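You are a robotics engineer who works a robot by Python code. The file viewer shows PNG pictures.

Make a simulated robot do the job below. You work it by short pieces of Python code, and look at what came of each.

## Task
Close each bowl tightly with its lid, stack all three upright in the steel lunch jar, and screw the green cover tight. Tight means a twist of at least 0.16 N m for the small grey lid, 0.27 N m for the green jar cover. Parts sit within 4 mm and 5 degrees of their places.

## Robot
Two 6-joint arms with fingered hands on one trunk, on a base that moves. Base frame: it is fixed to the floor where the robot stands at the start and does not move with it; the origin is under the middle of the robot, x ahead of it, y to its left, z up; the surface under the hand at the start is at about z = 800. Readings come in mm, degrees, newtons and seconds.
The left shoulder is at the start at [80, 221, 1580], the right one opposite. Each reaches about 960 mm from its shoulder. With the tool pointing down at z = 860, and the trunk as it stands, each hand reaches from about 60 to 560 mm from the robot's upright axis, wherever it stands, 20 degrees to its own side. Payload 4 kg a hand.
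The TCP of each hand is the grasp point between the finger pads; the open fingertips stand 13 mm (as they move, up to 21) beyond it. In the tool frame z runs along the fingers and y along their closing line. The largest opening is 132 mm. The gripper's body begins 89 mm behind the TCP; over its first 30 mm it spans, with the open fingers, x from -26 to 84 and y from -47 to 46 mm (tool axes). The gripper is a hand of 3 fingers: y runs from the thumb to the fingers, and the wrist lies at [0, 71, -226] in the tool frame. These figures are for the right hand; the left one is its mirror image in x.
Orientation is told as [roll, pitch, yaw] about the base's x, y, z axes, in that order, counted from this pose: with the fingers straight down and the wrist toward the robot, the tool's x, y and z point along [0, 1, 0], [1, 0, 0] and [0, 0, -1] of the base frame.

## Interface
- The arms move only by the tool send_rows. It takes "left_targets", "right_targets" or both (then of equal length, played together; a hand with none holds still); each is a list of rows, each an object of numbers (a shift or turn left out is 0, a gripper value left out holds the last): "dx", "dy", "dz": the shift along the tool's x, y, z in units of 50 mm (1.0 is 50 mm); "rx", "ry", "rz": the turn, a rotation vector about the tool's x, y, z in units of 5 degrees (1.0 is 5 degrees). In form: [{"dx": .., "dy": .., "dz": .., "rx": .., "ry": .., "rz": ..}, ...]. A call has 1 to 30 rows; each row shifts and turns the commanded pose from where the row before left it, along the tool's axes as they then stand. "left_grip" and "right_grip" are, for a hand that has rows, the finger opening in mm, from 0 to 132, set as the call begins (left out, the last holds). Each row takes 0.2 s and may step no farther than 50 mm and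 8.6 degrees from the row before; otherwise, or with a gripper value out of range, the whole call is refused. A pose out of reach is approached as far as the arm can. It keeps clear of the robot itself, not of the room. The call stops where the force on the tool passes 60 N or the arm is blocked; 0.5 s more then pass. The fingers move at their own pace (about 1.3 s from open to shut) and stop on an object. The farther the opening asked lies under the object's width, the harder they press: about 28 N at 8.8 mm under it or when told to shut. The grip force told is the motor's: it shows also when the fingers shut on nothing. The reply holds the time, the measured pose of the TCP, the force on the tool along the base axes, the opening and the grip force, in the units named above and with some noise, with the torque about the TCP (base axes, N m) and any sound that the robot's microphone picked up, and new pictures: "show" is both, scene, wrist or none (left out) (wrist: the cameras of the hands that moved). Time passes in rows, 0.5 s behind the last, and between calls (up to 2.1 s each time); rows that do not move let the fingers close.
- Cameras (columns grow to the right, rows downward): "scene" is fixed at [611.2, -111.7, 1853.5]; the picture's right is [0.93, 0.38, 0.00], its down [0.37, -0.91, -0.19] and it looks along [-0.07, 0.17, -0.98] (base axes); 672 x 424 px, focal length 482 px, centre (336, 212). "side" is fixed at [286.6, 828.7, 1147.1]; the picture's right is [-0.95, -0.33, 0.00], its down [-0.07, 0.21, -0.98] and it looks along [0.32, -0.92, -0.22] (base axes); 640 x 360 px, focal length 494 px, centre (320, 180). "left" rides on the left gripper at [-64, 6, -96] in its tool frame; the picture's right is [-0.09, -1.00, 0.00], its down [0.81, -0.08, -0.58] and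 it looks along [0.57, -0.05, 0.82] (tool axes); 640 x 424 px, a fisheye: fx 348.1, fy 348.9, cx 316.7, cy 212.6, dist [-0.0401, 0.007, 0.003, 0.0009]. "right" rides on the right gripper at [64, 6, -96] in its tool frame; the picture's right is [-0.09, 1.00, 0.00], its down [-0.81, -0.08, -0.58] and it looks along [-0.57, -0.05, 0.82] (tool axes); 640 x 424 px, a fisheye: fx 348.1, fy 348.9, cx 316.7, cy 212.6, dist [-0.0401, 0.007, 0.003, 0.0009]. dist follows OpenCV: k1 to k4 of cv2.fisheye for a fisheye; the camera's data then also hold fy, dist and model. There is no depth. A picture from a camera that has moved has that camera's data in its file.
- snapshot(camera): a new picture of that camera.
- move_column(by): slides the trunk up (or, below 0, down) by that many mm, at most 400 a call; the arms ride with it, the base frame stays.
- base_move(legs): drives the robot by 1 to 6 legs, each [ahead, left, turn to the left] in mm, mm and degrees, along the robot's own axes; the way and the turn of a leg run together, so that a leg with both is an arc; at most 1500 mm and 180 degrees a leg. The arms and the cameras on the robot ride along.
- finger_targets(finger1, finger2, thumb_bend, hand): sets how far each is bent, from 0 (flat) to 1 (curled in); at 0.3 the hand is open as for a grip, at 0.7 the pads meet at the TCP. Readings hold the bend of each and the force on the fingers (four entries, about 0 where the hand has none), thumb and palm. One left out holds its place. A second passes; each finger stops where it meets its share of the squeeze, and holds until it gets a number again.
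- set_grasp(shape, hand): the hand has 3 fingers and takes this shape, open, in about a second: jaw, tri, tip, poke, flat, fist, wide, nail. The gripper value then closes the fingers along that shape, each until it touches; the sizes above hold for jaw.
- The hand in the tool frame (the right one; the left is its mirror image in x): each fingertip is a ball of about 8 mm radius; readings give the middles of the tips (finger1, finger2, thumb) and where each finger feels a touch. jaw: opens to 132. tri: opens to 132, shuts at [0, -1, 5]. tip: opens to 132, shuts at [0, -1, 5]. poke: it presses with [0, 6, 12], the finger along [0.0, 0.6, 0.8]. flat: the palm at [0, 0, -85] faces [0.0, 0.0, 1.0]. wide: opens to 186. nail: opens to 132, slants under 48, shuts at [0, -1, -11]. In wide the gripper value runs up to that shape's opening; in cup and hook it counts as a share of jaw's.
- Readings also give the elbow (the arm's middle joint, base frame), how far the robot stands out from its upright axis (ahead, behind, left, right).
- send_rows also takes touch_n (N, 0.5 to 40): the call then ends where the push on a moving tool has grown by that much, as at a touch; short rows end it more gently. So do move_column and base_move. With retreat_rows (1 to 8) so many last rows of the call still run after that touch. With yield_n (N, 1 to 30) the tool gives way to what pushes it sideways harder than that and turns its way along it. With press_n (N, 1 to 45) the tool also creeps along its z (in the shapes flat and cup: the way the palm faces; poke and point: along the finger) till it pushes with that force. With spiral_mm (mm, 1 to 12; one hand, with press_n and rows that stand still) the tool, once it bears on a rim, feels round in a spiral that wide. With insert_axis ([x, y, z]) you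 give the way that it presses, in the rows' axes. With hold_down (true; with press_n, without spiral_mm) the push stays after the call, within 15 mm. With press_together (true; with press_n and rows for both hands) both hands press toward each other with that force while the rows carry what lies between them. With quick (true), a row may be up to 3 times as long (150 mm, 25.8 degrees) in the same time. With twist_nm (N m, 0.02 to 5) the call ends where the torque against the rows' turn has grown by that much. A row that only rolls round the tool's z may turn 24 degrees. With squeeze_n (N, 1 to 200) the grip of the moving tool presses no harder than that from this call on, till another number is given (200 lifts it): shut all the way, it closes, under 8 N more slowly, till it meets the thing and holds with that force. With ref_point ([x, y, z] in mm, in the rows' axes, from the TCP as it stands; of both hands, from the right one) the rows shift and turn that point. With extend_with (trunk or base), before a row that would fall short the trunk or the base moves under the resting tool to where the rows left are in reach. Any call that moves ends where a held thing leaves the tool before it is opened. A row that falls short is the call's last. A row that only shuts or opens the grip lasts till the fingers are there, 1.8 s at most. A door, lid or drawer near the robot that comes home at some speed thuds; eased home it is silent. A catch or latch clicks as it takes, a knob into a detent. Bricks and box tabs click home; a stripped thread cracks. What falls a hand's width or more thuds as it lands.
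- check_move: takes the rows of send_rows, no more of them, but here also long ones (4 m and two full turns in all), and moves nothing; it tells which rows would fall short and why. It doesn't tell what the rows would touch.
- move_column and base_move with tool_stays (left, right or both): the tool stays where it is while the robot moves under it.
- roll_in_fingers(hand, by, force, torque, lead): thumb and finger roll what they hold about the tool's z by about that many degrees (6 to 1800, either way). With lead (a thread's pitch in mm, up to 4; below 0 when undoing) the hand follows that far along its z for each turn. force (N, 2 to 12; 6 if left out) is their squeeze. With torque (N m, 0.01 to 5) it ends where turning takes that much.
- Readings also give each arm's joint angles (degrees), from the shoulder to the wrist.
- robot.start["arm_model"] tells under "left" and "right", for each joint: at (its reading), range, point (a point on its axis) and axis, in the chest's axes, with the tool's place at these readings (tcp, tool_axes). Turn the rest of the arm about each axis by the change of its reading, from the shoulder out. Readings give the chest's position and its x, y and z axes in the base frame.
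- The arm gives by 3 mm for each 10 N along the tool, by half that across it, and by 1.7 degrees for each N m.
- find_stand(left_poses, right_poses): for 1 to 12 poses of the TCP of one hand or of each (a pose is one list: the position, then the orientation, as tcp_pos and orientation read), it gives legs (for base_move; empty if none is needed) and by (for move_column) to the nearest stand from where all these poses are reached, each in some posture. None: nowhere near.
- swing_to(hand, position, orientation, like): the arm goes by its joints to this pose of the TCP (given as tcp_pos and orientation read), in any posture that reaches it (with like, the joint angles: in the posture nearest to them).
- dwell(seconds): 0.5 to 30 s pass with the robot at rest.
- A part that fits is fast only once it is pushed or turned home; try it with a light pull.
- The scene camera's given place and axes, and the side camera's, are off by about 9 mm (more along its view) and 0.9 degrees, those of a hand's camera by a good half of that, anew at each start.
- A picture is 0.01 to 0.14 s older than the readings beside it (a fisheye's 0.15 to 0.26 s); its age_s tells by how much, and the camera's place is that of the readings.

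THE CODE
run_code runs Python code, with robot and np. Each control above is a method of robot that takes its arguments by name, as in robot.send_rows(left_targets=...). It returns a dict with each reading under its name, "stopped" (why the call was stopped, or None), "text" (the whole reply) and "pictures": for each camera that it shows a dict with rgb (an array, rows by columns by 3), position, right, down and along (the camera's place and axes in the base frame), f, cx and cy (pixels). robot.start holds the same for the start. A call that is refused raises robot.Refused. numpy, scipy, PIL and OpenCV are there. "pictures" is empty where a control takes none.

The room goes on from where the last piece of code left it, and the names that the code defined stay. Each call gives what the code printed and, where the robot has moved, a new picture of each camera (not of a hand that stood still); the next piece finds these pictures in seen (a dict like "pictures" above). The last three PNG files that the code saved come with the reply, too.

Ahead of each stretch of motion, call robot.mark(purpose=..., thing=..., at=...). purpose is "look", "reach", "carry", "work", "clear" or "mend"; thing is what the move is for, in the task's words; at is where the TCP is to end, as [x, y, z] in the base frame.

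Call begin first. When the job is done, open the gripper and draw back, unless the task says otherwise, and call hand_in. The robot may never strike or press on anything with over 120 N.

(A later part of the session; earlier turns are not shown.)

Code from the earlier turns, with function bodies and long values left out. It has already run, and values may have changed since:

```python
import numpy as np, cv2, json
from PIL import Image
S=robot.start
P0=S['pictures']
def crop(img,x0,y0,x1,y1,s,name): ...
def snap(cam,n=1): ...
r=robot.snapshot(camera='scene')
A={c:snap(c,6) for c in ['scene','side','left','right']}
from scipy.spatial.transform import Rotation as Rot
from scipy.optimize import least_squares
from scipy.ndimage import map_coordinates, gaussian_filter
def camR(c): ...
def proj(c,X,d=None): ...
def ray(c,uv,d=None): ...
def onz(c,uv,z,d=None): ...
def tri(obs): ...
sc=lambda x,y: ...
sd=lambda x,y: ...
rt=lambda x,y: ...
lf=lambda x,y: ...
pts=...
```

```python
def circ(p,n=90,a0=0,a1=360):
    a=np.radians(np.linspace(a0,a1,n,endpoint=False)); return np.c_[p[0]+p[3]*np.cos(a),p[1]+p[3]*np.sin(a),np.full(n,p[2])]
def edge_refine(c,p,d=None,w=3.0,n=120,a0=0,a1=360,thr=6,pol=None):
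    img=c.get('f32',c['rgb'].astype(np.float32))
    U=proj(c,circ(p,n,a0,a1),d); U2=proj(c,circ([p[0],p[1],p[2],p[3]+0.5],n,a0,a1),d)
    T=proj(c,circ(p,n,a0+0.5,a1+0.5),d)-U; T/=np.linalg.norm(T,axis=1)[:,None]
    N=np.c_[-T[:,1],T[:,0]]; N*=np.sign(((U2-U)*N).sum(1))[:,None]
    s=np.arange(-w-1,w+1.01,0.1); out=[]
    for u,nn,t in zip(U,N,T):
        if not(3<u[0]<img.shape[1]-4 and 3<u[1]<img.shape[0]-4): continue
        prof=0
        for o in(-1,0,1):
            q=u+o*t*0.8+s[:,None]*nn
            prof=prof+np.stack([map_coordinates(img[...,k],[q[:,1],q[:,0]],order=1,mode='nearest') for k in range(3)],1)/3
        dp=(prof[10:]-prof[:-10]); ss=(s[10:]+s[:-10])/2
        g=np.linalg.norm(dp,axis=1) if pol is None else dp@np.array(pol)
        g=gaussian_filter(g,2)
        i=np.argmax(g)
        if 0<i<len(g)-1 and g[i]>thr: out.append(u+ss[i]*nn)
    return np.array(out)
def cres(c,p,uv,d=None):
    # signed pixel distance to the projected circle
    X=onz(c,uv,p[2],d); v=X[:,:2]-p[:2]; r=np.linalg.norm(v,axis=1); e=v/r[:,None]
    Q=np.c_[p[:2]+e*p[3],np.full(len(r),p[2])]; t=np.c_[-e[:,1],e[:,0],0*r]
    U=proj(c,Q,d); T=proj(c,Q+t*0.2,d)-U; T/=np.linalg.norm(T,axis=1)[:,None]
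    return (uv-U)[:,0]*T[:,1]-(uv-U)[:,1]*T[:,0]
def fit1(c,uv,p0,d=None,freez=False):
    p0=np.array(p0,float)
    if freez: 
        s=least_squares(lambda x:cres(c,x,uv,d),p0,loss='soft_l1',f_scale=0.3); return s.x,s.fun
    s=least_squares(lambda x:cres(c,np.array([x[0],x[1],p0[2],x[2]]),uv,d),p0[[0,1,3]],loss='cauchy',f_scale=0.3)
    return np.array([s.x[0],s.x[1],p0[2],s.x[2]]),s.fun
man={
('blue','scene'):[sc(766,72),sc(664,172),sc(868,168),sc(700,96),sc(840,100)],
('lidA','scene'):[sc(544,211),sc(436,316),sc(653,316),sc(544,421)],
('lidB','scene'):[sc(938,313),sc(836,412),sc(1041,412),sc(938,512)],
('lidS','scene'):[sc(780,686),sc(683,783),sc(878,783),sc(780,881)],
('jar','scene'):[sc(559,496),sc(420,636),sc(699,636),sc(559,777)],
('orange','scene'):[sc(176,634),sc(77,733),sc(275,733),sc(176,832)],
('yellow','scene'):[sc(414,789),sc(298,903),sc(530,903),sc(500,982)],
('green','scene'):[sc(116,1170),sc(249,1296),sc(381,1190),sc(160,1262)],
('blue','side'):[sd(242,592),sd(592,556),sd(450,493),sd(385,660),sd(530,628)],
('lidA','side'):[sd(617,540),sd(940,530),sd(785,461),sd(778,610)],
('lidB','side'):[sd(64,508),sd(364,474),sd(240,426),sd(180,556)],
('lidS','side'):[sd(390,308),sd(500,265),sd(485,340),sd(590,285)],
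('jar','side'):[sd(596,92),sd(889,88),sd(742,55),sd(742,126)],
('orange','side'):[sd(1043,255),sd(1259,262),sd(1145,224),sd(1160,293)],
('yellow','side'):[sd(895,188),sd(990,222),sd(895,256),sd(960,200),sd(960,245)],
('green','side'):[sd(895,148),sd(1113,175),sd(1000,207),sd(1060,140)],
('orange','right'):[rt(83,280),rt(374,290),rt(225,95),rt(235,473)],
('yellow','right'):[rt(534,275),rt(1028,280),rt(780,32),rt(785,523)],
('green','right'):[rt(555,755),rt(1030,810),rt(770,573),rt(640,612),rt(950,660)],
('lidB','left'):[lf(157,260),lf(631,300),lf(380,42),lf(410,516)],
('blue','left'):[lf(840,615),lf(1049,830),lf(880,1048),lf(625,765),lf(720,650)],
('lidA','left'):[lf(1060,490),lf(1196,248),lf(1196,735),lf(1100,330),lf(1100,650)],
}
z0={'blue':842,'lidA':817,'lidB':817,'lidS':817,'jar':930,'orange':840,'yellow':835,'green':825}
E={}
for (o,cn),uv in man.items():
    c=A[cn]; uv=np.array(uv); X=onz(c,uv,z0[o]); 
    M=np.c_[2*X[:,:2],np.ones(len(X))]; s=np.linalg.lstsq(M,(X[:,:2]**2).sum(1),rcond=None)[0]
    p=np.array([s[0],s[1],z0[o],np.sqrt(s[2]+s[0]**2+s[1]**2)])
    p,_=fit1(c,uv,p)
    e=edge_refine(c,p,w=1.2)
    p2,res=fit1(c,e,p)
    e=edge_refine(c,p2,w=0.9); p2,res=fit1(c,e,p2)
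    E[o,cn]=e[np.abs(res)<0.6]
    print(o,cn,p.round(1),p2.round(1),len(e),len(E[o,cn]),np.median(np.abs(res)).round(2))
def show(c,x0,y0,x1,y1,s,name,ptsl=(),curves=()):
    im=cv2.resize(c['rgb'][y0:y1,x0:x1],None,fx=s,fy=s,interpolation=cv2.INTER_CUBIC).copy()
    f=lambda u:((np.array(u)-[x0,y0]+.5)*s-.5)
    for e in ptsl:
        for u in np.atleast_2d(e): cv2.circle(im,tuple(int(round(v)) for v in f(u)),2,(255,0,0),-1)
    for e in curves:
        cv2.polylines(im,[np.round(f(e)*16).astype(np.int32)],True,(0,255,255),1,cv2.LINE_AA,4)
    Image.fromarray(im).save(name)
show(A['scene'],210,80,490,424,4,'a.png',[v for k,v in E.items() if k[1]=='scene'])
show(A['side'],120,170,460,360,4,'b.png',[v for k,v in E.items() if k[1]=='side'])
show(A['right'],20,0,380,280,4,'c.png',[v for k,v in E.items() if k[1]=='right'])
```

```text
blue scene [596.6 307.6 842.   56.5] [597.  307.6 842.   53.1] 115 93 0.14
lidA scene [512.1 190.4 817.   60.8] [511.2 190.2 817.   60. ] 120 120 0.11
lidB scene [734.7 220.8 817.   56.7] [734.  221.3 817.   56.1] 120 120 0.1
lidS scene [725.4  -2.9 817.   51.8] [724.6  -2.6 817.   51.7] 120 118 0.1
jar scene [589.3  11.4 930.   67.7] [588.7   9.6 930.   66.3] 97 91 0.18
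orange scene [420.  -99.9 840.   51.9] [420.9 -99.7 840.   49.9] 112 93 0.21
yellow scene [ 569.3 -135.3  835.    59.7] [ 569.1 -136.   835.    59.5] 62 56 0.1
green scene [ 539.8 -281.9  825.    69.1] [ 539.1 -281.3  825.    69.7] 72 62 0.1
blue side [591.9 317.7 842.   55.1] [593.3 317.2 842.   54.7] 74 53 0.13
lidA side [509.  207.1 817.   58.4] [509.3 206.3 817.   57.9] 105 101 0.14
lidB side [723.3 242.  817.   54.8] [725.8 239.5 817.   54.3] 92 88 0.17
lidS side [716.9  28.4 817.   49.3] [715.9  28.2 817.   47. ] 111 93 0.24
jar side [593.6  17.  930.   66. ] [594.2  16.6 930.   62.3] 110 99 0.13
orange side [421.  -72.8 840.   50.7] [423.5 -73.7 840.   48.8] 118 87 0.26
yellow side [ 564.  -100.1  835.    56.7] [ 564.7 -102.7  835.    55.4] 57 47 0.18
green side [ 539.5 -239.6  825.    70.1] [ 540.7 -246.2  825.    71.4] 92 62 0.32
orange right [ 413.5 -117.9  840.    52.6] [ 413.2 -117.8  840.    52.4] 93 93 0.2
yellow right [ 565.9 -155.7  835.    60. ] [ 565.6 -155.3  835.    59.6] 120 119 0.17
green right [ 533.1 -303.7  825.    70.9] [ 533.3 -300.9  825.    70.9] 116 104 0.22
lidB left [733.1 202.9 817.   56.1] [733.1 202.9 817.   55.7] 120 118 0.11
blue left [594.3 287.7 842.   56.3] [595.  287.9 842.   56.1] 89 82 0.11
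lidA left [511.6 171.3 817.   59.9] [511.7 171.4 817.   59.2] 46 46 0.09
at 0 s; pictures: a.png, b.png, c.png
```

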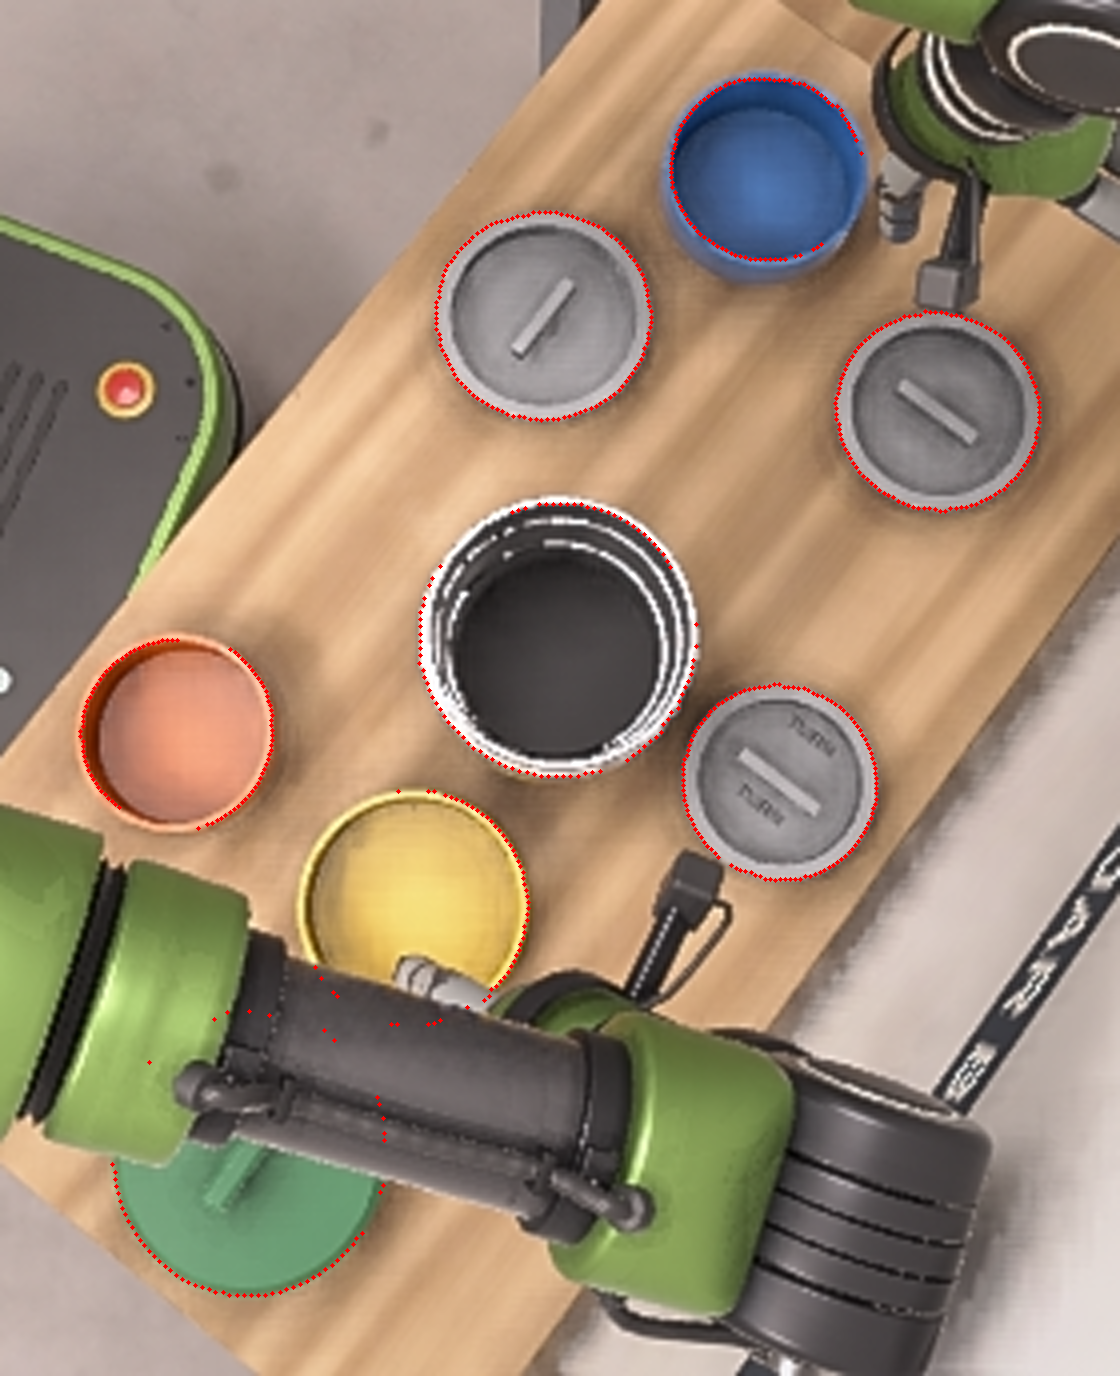

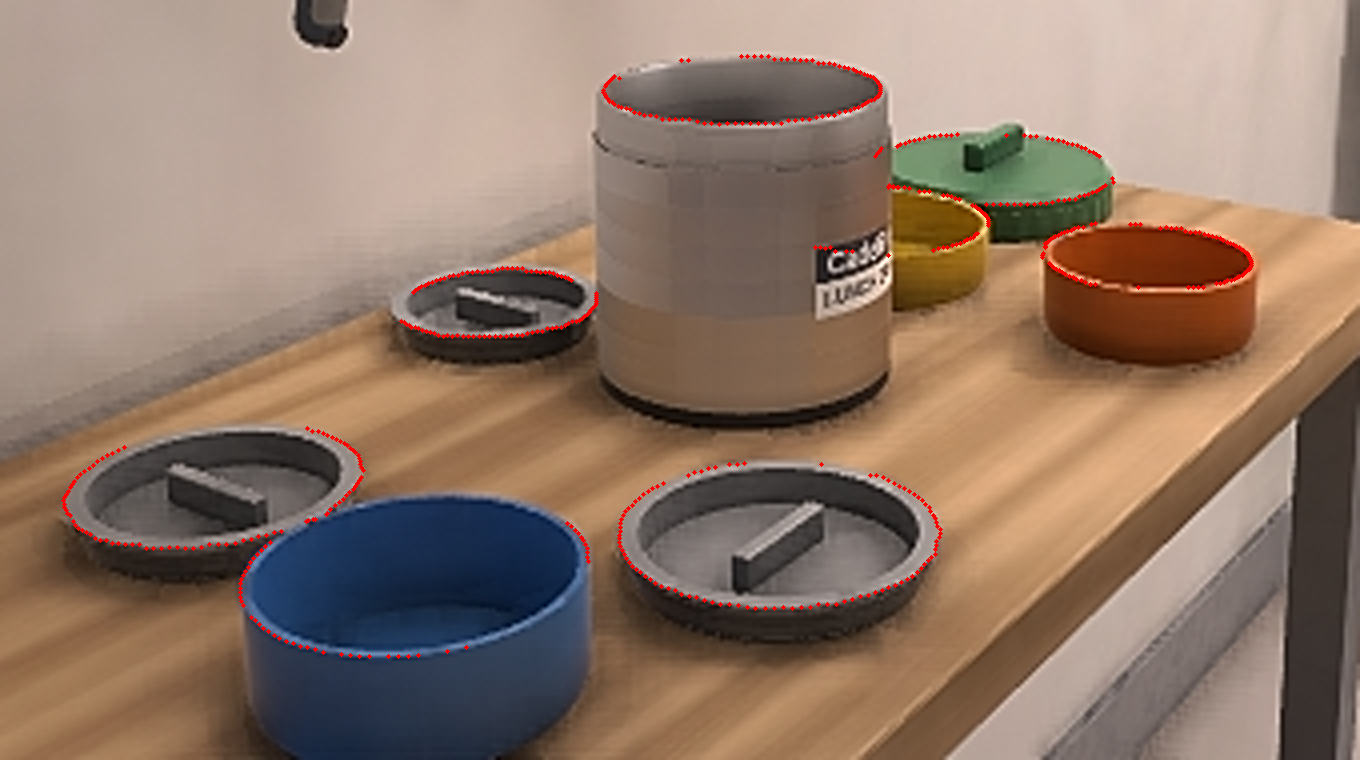

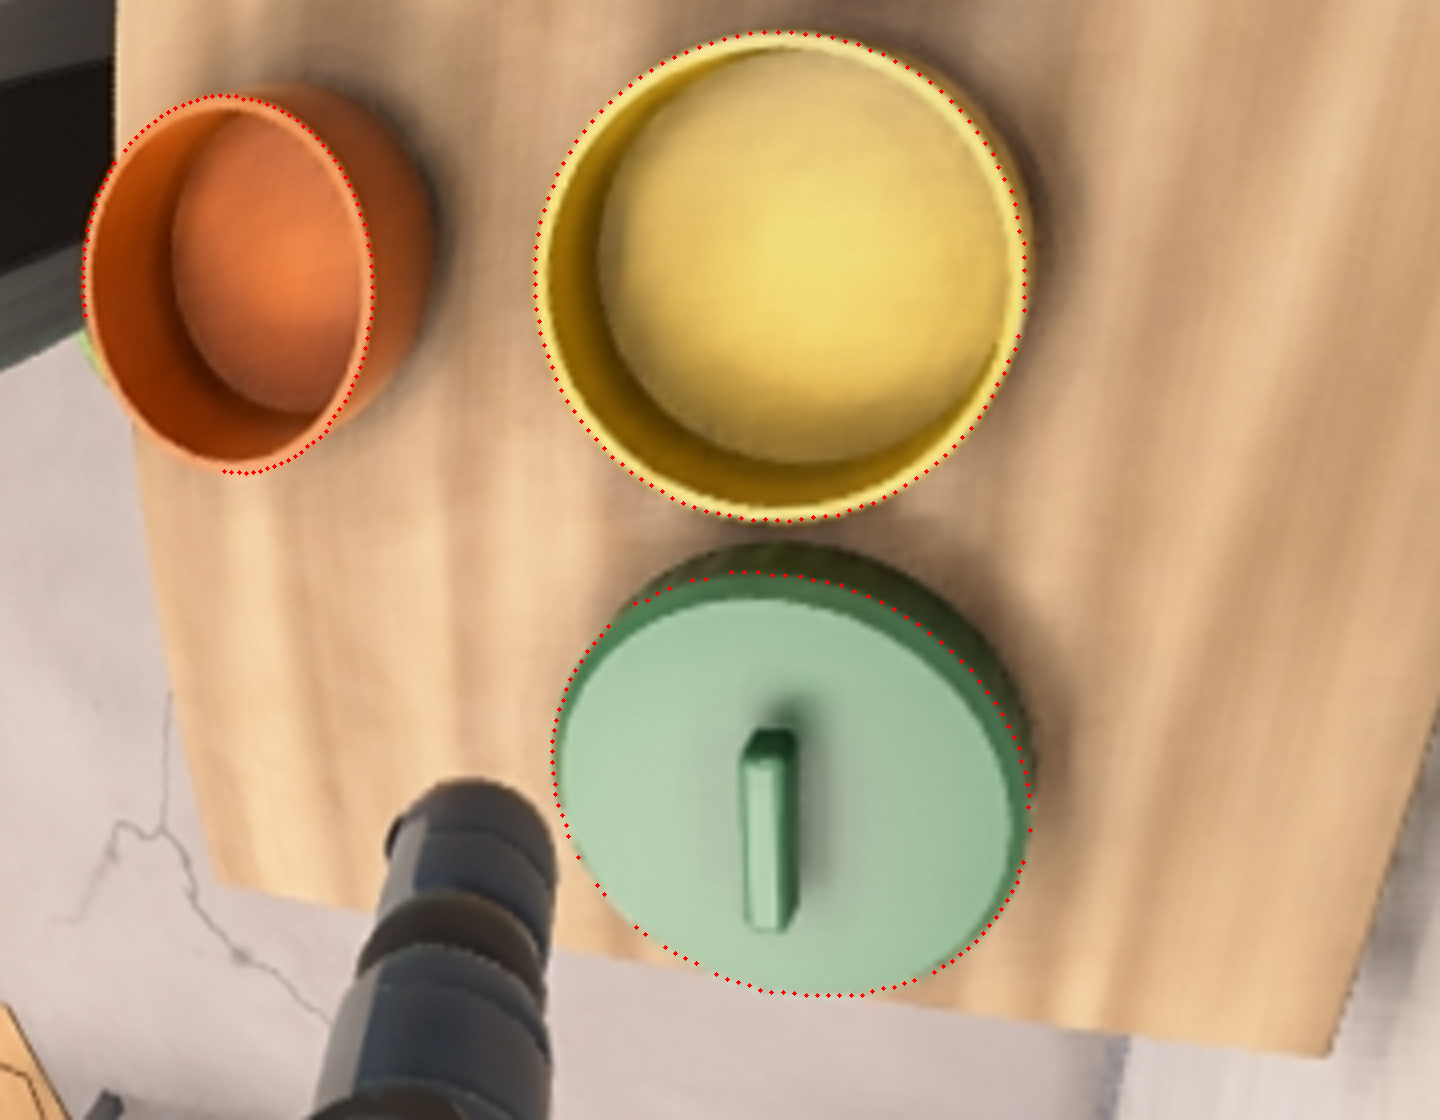

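```python
R0=np.array([[0,1,0],[1,0,0],[0,0,-1]],float).T
def oriR(o): return Rot.from_euler('xyz',o,degrees=True).as_matrix()@R0
def Rori(R): return Rot.from_matrix(R@R0.T).as_euler('xyz',degrees=True)
def pose(r,h): return np.array(r[h+'_tcp_pos'],float),oriR(r[h+'_orientation'])
def tips(r,h):
    p,R=pose(r,h); return p+np.array(r[h+'_fingertips'])@R.T
for h in('left','right'):
    p,R=pose(S,h); print(h,R.round(3),tips(S,h).round(1), 'cam in tool',(R.T@(A[h]['position']-p)).round(1),(camR(A[h])@R).round(3))
def ballc(c,X,r=8,d=None):
    o=c['position']; v=(X-o)/np.linalg.norm(X-o); a=np.cross(v,[0.3,0.2,1]); a/=np.linalg.norm(a); b=np.cross(v,a)
    t=np.linspace(0,2*np.pi,40)[:,None]; return proj(c,X+r*(np.cos(t)*a+np.sin(t)*b),d)
T=np.r_[tips(S,'left'),tips(S,'right')]
show(A['side'],90,80,350,200,6,'a.png',curves=[ballc(A['side'],X) for X in T])
show(A['scene'],290,100,540,350,5,'b.png',curves=[ballc(A['scene'],X) for X in T])
show(A['right'],80,110,620,280,3,'c.png',curves=[ballc(A['right'],X) for X in T[3:]])
```

```text
left [[ 0.002  0.878  0.479]
 [ 1.    -0.002 -0.001]
 [ 0.     0.479 -0.878]] [[ 795.5  209.7 1079.9]
 [ 796.4  234.2 1080.2]
 [ 665.2  222.3 1010.2]] cam in tool [-64.5   5.8 -95.7] [[-0.094 -0.996 -0.   ]
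 [ 0.814 -0.077 -0.575]
 [ 0.573 -0.054  0.818]]
right [[ 0.002  1.     0.   ]
 [ 1.    -0.002  0.   ]
 [ 0.     0.    -1.   ]] [[ 734.4 -159.1 1038.5]
 [ 733.6 -183.8 1038.8]
 [ 585.5 -170.9 1039.8]] cam in tool [ 65.5   7.1 -98.4] [[-0.091  0.996  0.002]
 [-0.815 -0.073 -0.575]
 [-0.573 -0.054  0.818]]
at 0 s; pictures: a.png, b.png, c.png
```

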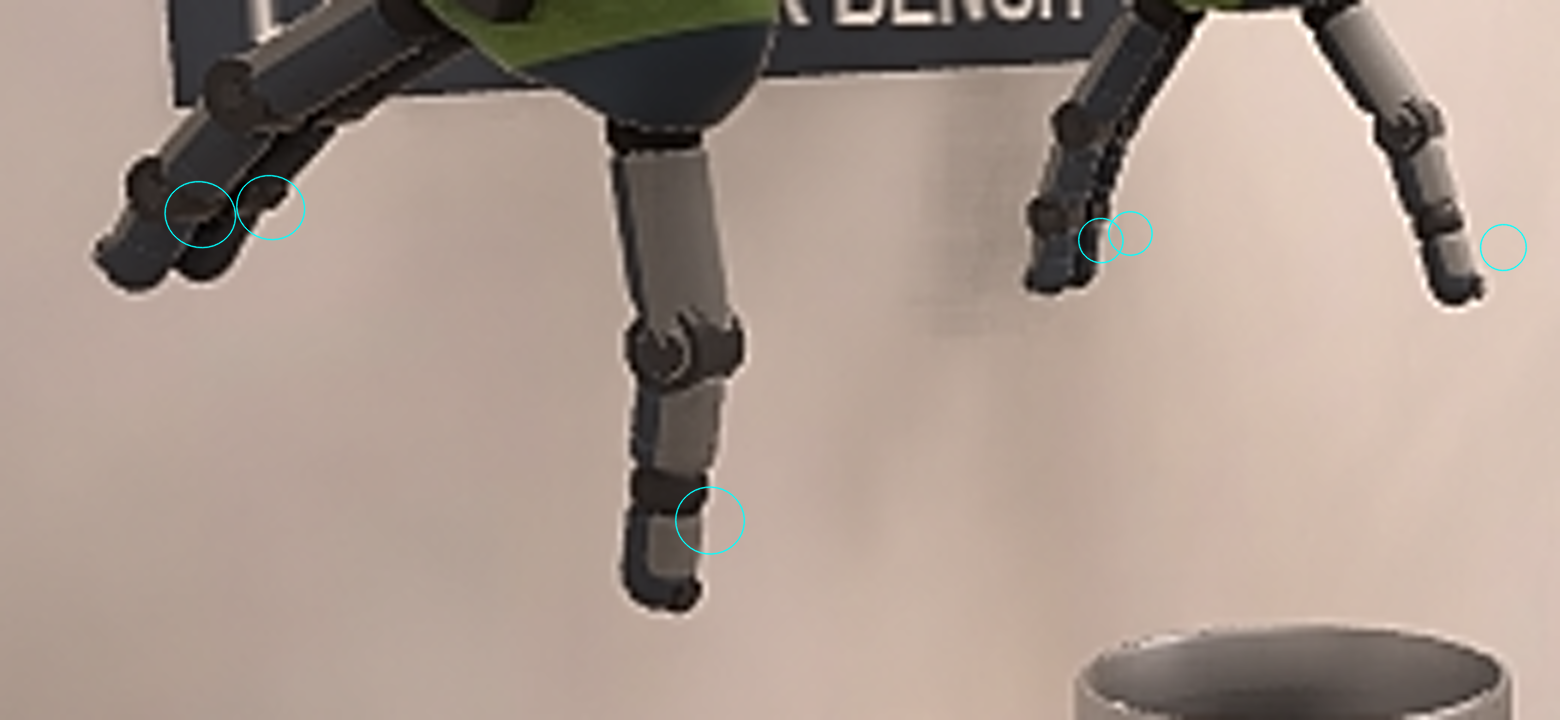

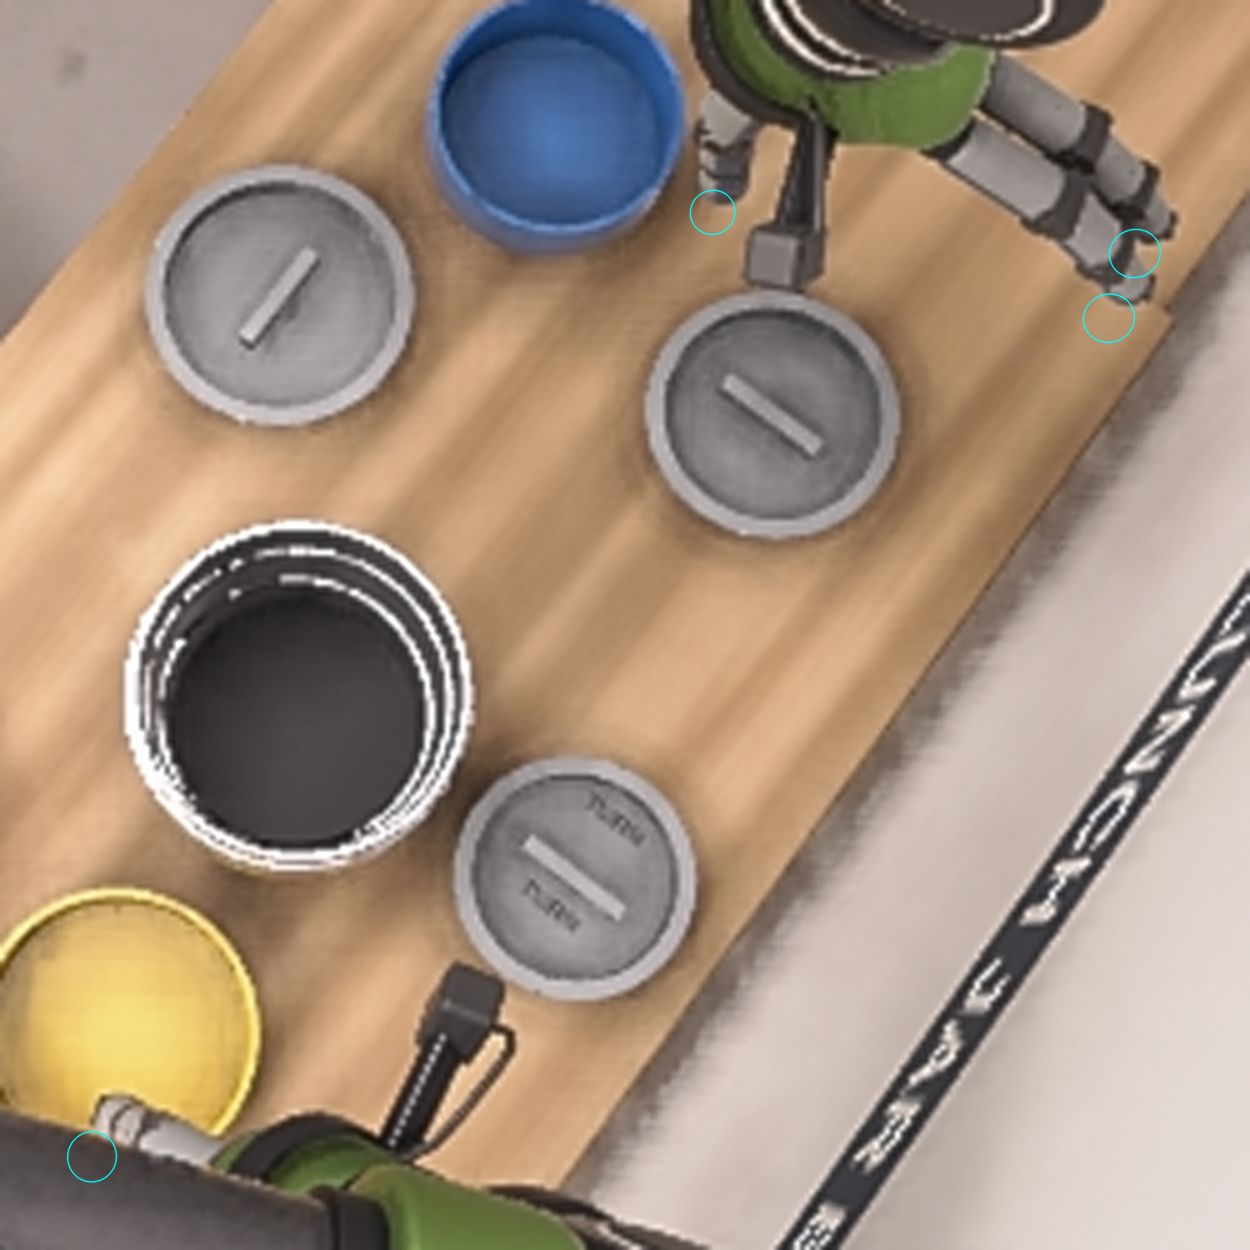

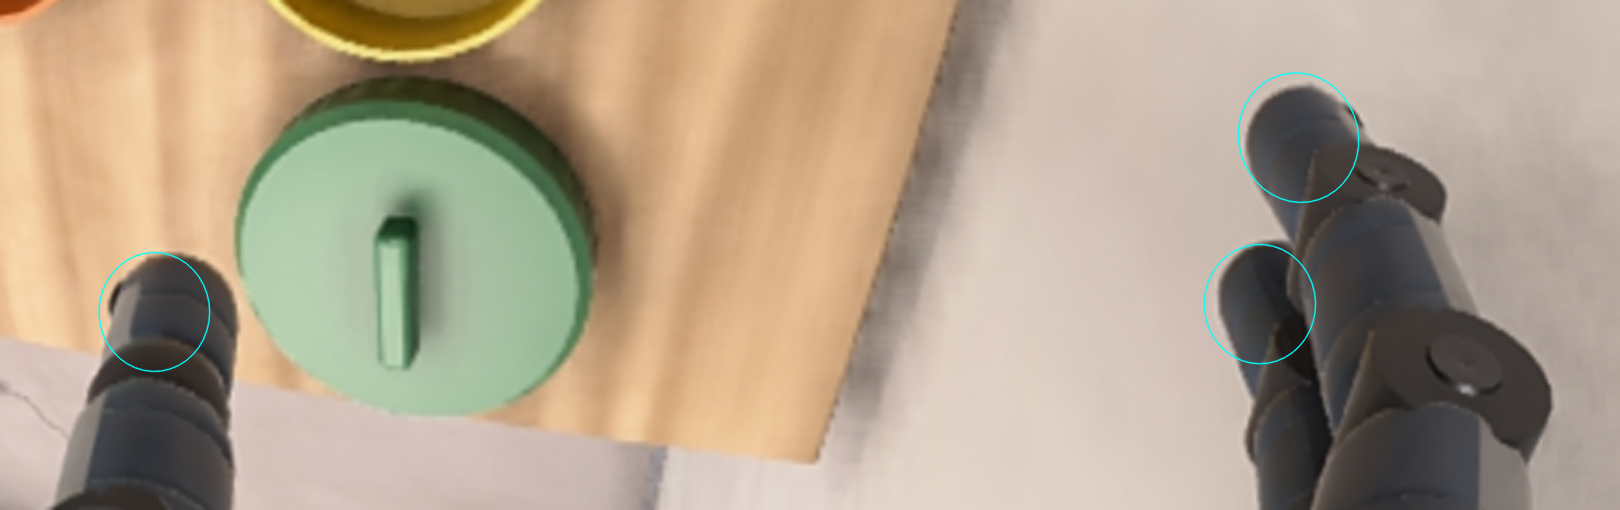

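```python
show(A['left'],20,110,560,280,3,'c.png',curves=[ballc(A['left'],X) for X in T[:3]])
for c in ('left','right'): print(A[c]['position'],P0[c]['position'])
print([robot.snapshot(camera='right')['pictures']['right']['position'] for i in range(4)])
r=robot.check_move(right_targets=[{'dz':0.1}]); print(r)
```

```text
[ 687.7  157.8 1135.9] [ 687.7  157.8 1135.9]
[ 667.2 -105.8 1141.9] [ 667.2 -105.8 1141.9]
[array([ 667.2, -105.8, 1141.9]), array([ 667.2, -105.8, 1141.9]), array([ 667.2, -105.8, 1141.9]), array([ 667.2, -105.8, 1141.9])]
{'stopped': None, 'text': 'every row is in reach\nright fingertips at the last pose, as now bent (base frame): [[731.0, -159.0, 1036.0], [731.0, -183.0, 1036.0], [582.0, -171.0, 1037.0]]', 'every row is in reach': '', 'right fingertips at the last pose, as now bent (base frame)': [[731.0, -159.0, 1036.0], [731.0, -183.0, 1036.0], [582.0, -171.0, 1037.0]], 'pictures': {}}
at 0 s; pictures: scene, side, c.png
```

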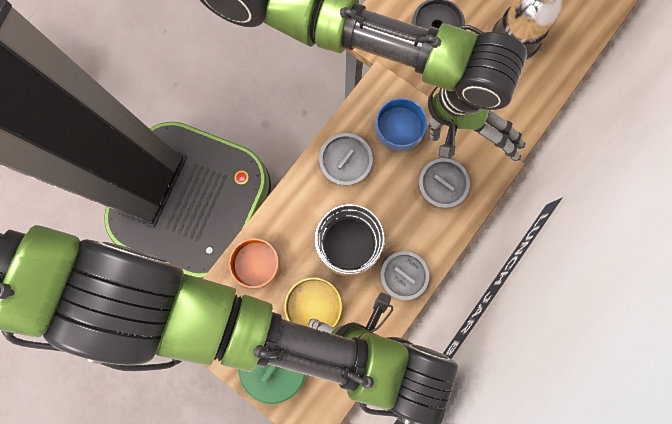

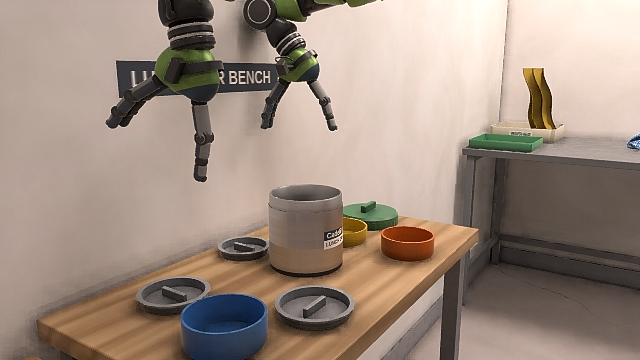

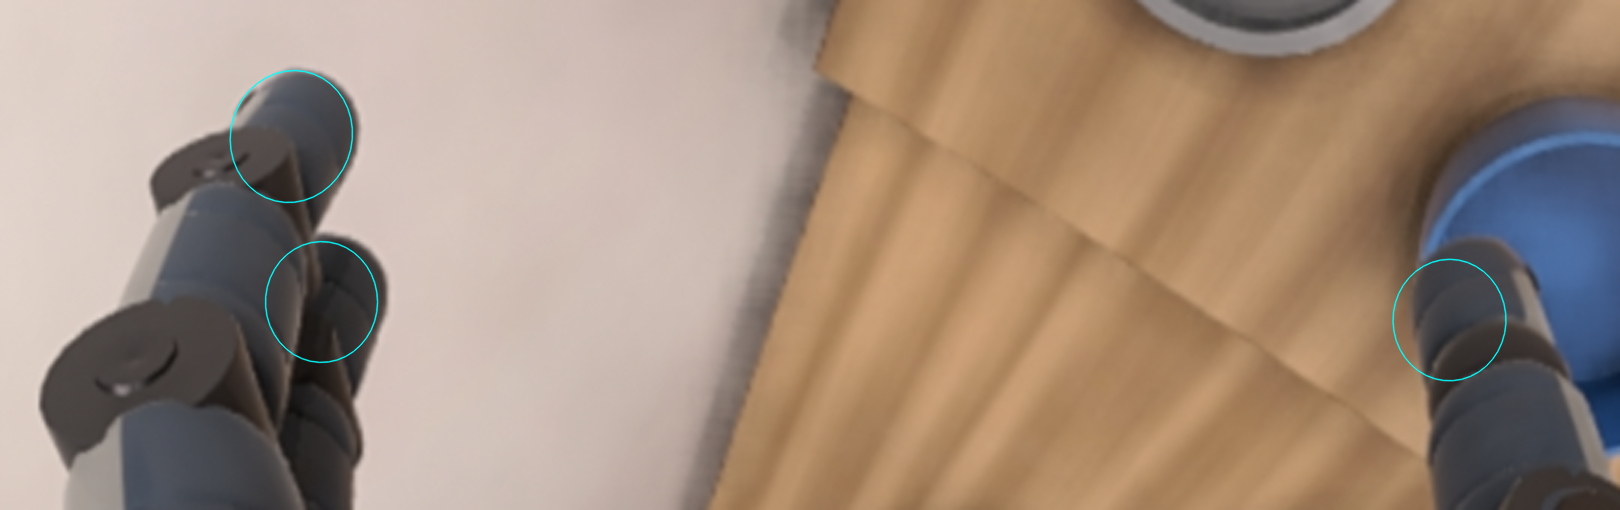

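```python
cp=lambda x0,y0,s:(lambda x,y:(x0+(x+.5)/s-.5,y0+(y+.5)/s-.5))
f=cp(90,80,6); TP=[('side',0,f(203,248),.7),('side',1,f(135,257),.7),('side',2,f(660,577),.7),('side',3,f(1048,273),.7),('side',4,f(1076,266),.7),('side',5,f(1454,282),.7)]
f=cp(290,100,5); TP+=[('scene',0,f(1125,278),1),('scene',1,f(1150,215),1),('scene',2,f(722,180),1.5)]
f=cp(80,110,3); TP+=[('right',3,f(1302,145),3),('right',4,f(1272,300),3),('right',5,f(176,315),4)]
f=cp(20,110,3); TP+=[('left',0,f(300,130),3),('left',1,f(332,294),3),('left',2,f(1470,298),4)]
objs=list(z0); cams=['scene','side','left','right']
keys=[k for k in E if k not in[('green','side'),('yellow','side')]]
init={'blue':[595,288,842,56],'lidA':[511,171,817,60],'lidB':[733,203,817,56],'lidS':[724,-20,817,52],'jar':[588,-8,930,67],'orange':[414,-118,840,52],'yellow':[566,-155,835,60],'green':[533,-301,825,70]}
inner={('blue','scene'):-3,('orange','scene'):-1.7,('jar','side'):-3.5,('orange','side'):-1.5,('lidS','side'):-2}
def unpack(x):
    O={o:x[4*i:4*i+4] for i,o in enumerate(objs)}; n=4*len(objs)
    D={c:x[n+6*i:n+6*i+6] for i,c in enumerate(cams)}; n+=24
    return O,D,x[n:]
def resid(x):
    O,D,dr=unpack(x); out=[]
    for j,(o,cn) in enumerate(keys):
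        p=O[o].copy(); p[3]+=dr[j]
        out.append(cres(A[cn],p,E[o,cn][::3],D[cn])/0.7)
        out.append([(dr[j]-inner.get((o,cn),0))/(1.0 if (o,cn) in inner else 0.4)])
    for cn,i,uv,s in TP: out.append((proj(A[cn],T[i],D[cn])[0]-uv)/s/1.5)
    for c in cams:
        k=1 if c in('scene','side') else 0.55
        out.append(D[c]/np.array([5,5,8,.6,.6,.6])/k)
    out.append([(O['lidA'][2]-O['lidB'][2])/.3,(O['lidA'][2]-O['lidS'][2])/1])
    return np.concatenate(out)
x0=np.r_[np.concatenate([init[o] for o in objs]),np.zeros(24),[inner.get(k,0) for k in keys]]
s=least_squares(resid,x0,loss='soft_l1'); O,D,dr=unpack(s.x)
cov=np.linalg.inv(s.jac.T@s.jac); sg=np.sqrt(np.diag(cov))
for i,o in enumerate(objs): print(o,O[o].round(1),sg[4*i:4*i+4].round(1))
for c in cams: print(c,D[c].round(2))
print(dict(zip(keys,dr.round(1))))
for cn,i,uv,ss in TP: print(cn,i,(proj(A[cn],T[i],D[cn])[0]-uv).round(1))
show(A['side'],120,170,460,360,4,'b.png',curves=[proj(A['side'],circ(O[o]),D['side']) for o in objs]+[proj(A['side'],circ([*O[o][:2],800,O[o][3]]),D['side']) for o in ['jar','orange','yellow','green']])
```

```text
blue [594.9 290.8 842.6  56.3] [1.3 1.4 1.5 0.4]
lidA [508.3 174.4 815.4  60.2] [1.3 1.3 1.5 0.4]
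lidB [732.7 204.3 815.4  56.2] [1.  1.2 1.5 0.4]
lidS [722.7 -20.6 814.4  52. ] [1.1 1.4 1.6 0.5]
jar [586.5  -7.  937.3  66.4] [1.  1.4 1.1 0.5]
orange [ 415.5 -116.7  839.5   52. ] [1.5 2.  1.6 0.5]
yellow [ 565.1 -154.6  829.3   60.4] [1.5 1.8 3.6 0.7]
green [ 533.2 -302.1  819.3   71.4] [1.6 2.6 2.9 0.6]
scene [ 0.19  2.39 -9.71 -0.64 -0.51  0.35]
side [ 0.23 -5.82  5.23  0.38  0.94  0.25]
left [-1.3   1.68  0.15  0.23  0.02  0.53]
right [-2.5  -0.35 -0.67  0.21  0.58  0.21]
{('blue', 'scene'): np.float64(-3.3), ('lidA', 'scene'): np.float64(0.1), ('lidB', 'scene'): np.float64(0.0), ('lidS', 'scene'): np.float64(0.1), ('jar', 'scene'): np.float64(-0.1), ('orange', 'scene'): np.float64(-1.5), ('yellow', 'scene'): np.float64(-0.1), ('green', 'scene'): np.float64(-0.3), ('blue', 'side'): np.float64(-0.0), ('lidA', 'side'): np.float64(-0.2), ('lidB', 'side'): np.float64(0.0), ('lidS', 'side'): np.float64(-2.4), ('jar', 'side'): np.float64(-3.1), ('orange', 'side'): np.float64(-1.3), ('orange', 'right'): np.float64(-0.1), ('yellow', 'right'): np.float64(0.1), ('green', 'right'): np.float64(0.3), ('lidB', 'left'): np.float64(-0.0), ('blue', 'left'): np.float64(0.1), ('lidA', 'left'): np.float64(0.1)}
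side 0 [0.4 0.4]
side 1 [-0.3  0.2]
side 2 [-1.3 -1.7]
side 3 [0.  0.4]
side 4 [0.3 0.3]
side 5 [-0.2 -0.1]
scene 0 [-0.8  0.5]
scene 1 [-0.6  0.2]
scene 2 [ 1.  -0.3]
right 3 [-0.4 -0.6]
right 4 [-3.4  2.5]
right 5 [-5.1  1.5]
left 0 [-0.9  0.2]
left 1 [-1.4  1.2]
left 2 [-4.3  2.4]
at 0 s; pictures: b.png
```

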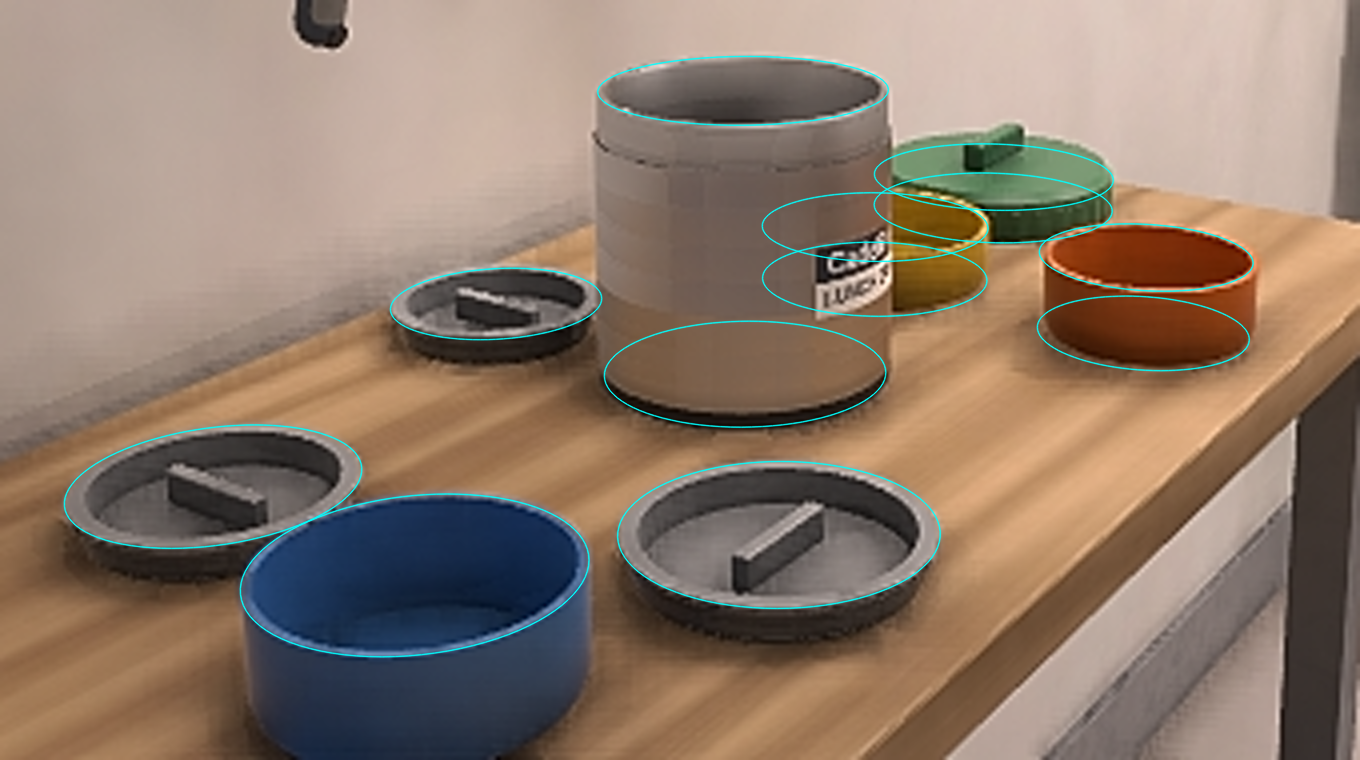

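```python
def bar(cn,a,b,z):
    X=onz(A[cn],[a,b],z,D[cn]); v=X[1]-X[0]; return X.mean(0).round(1),round(np.linalg.norm(v),1),round(np.degrees(np.arctan2(v[1],v[0])),1)
print('A',bar('scene',sc(516,351),sc(569,281),815),bar('side',sd(741,560),sd(816,504),815))
print('B',bar('scene',sc(901,383),sc(974,440),815),bar('left',lf(296,227),lf(489,336),815),bar('side',sd(262,502),sd(172,466),815))
f=cp(305,195,10); print('S',bar('scene',f(900,730),f(1097,876),815),bar('side',sd(536,305),sd(459,290),815))
for z in(838,841,844): print('G',z,bar('right',rt(766,768),rt(767,929),z),bar('side',sd(973,145),sd(1015,126),z))
print('bar width B',bar('left',lf(304,214),lf(289,240),815),' G',bar('right',rt(741,850),rt(797,850),838))
print('lidB inner',bar('left',lf(189,262),lf(597,298),815))
print('table near',onz(A['scene'],[(213,365),(370,68)],800,D['scene']).round(0))
print('table far',onz(A['scene'],[(345,420),(524,162)],800,D['scene']).round(0), onz(A['right'],[(353,263),(428,2),(75,221)],800,D['right']).round(0))
# wall sign corner by two cameras
print('sign',tri([(A['scene'],(562,199),D['scene']),(A['side'],(116,61),D['side'])]).round(0),tri([(A['scene'],(549,203),D['scene']),(A['side'],(119,96),D['side'])]).round(0))
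AM=S['arm_model']; 
def fkc(h,q,full=False):
    m=AM[h]; R=np.eye(3); t=np.zeros(3); pts=[]
    for i in range(7):
        p=np.array(m['point'][i]); pts.append(R@p+t)
        if i==2: continue
        a=np.array(m['axis'][i]); a=a/np.linalg.norm(a)
        Ri=cv2.Rodrigues(a*np.radians(q[i]-m['at'][i]))[0]
        t=t+R@(p-Ri@p); R=R@Ri
    P=R@np.array(m['tcp'])+t; Rt=R@np.array(m['tool_axes']).T
    return (P,Rt,np.array(pts)) if full else (P,Rt)
CA=np.array(S['chest axes']).T; CP=np.array(S['chest position'])
for h in('left','right'):
    P,Rt=fkc(h,S[h+'_joint angles']); print(h,(CA@P+CP).round(1),Rori(CA@Rt).round(1))
```

```text
A (array([508.4, 173.6, 815. ]), np.float64(50.5), np.float64(75.5)) (array([507.6, 175.4, 815. ]), np.float64(53.5), np.float64(-102.9))
B (array([732.8, 203.6, 815. ]), np.float64(51.1), np.float64(-17.9)) (array([732. , 203.9, 815. ]), np.float64(50.7), np.float64(164.7)) (array([732.1, 204.8, 815. ]), np.float64(55.7), np.float64(-18.2))
S (array([722.3, -20.3, 815. ]), np.float64(52.0), np.float64(-15.0)) (array([724.3, -24.7, 815. ]), np.float64(47.4), np.float64(-9.9))
G 838 (array([ 532.4, -305.5,  838. ]), np.float64(54.6), np.float64(-105.0)) (array([ 537.3, -323.3,  838. ]), np.float64(53.6), np.float64(-105.8))
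G 841 (array([ 533.7, -303.5,  841. ]), np.float64(54.1), np.float64(-105.0)) (array([ 534.9, -312.3,  841. ]), np.float64(53.1), np.float64(-105.8))
G 844 (array([ 535. , -301.5,  844. ]), np.float64(53.5), np.float64(-105.0)) (array([ 532.5, -301.3,  844. ]), np.float64(52.6), np.float64(-105.8))
bar width B (array([756.4, 197.2, 815. ]), np.float64(7.5), np.float64(70.4))  G (array([ 533.4, -304.9,  838. ]), np.float64(16.4), np.float64(-5.5))
lidB inner (array([733. , 202.9, 815. ]), np.float64(97.1), np.float64(-169.7))
table near [[ 414. -348.  800.]
 [ 479.  405.  800.]]
table far [[ 714. -345.  800.]
 [ 887.  320.  800.]] [[ 687. -430.  800.]
 [ 776. -106.  800.]
 [ 285. -324.  800.]]
sign [ 861.  136. 1169.] [ 861.  141. 1114.]
left [ 724.4  221.3 1052.3] [  0.  -28.8  -0. ]
right [ 657.3 -170.9 1046.7] [-0.1 -0.2 -0. ]
at 0 s; pictures: none, as the robot has not moved
```

```python
def ikn(h,P,R,q0,cz,base=(0,0,0)):
    Rb=Rot.from_euler('z',base[2],degrees=True).as_matrix()
    cpz=Rb@np.array([CP[0],CP[1],cz])+[base[0],base[1],0]
    Pc=(Rb@CA).T@(np.array(P)-cpz); Rc=(Rb@CA).T@R
    idx=[0,1,3,4,5,6]
    def f(x):
        q=np.zeros(7); q[idx]=x; p,r=fkc(h,q)
        return np.r_[p-Pc,200*Rot.from_matrix(r@Rc.T).as_rotvec()]
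    s=least_squares(f,np.array(q0)[idx],method='lm'); q=np.zeros(7); q[idx]=s.x
    return q,np.linalg.norm(s.fun)
# analytic IK
GE={}
for h in('left','right'):
    q=[0,0,0,0,0,0,0]; P,Rt,pts=fkc(h,q,True)
    m=AM[h]
    print(h,P.round(1),Rt.round(3),pts.round(1))
    ax=[]
    for i in (0,1,3,4,5,6):
        q2=np.zeros(7); q2[i]=1; _,R2=fkc(h,q2); ax.append(Rot.from_matrix(R2@Rt.T).as_rotvec()/np.radians(1))
    print(np.round(ax,3)); GE[h]=dict(P=P,R=Rt,pts=pts,ax=np.array(ax))
```

```text
left [ 168.3  220.7 -934.5] [[ 0.     0.764  0.646]
 [ 1.    -0.     0.   ]
 [ 0.     0.646 -0.764]] [[ 7.350e+01  2.206e+02  1.041e+02]
 [ 7.390e+01  2.206e+02  5.000e-01]
 [ 7.430e+01  2.206e+02 -1.120e+02]
 [ 1.132e+02  2.206e+02 -3.743e+02]
 [ 7.570e+01  2.206e+02 -4.840e+02]
 [ 7.660e+01  2.206e+02 -7.165e+02]
 [ 7.680e+01  2.206e+02 -7.865e+02]]
[[-0.004 -0.     1.   ]
 [ 0.    -1.    -0.   ]
 [-0.    -1.    -0.   ]
 [-0.004 -0.     1.   ]
 [-0.    -1.    -0.   ]
 [-0.004 -0.     1.   ]]
right [ 168.3 -221.  -934.4] [[ 0.     0.764  0.646]
 [ 1.    -0.     0.   ]
 [ 0.     0.646 -0.764]] [[ 7.350e+01 -2.211e+02  1.040e+02]
 [ 7.390e+01 -2.211e+02  4.000e-01]
 [ 7.430e+01 -2.210e+02 -1.121e+02]
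 [ 1.132e+02 -2.210e+02 -3.744e+02]
 [ 7.570e+01 -2.210e+02 -4.840e+02]
 [ 7.660e+01 -2.210e+02 -7.165e+02]
 [ 7.690e+01 -2.210e+02 -7.865e+02]]
[[ 0.004  0.    -1.   ]
 [ 0.    -1.    -0.   ]
 [ 0.    -1.    -0.   ]
 [ 0.004  0.    -1.   ]
 [ 0.    -1.    -0.   ]
 [ 0.004  0.    -1.   ]]
at 0 s; pictures: none, as the robot has not moved
```

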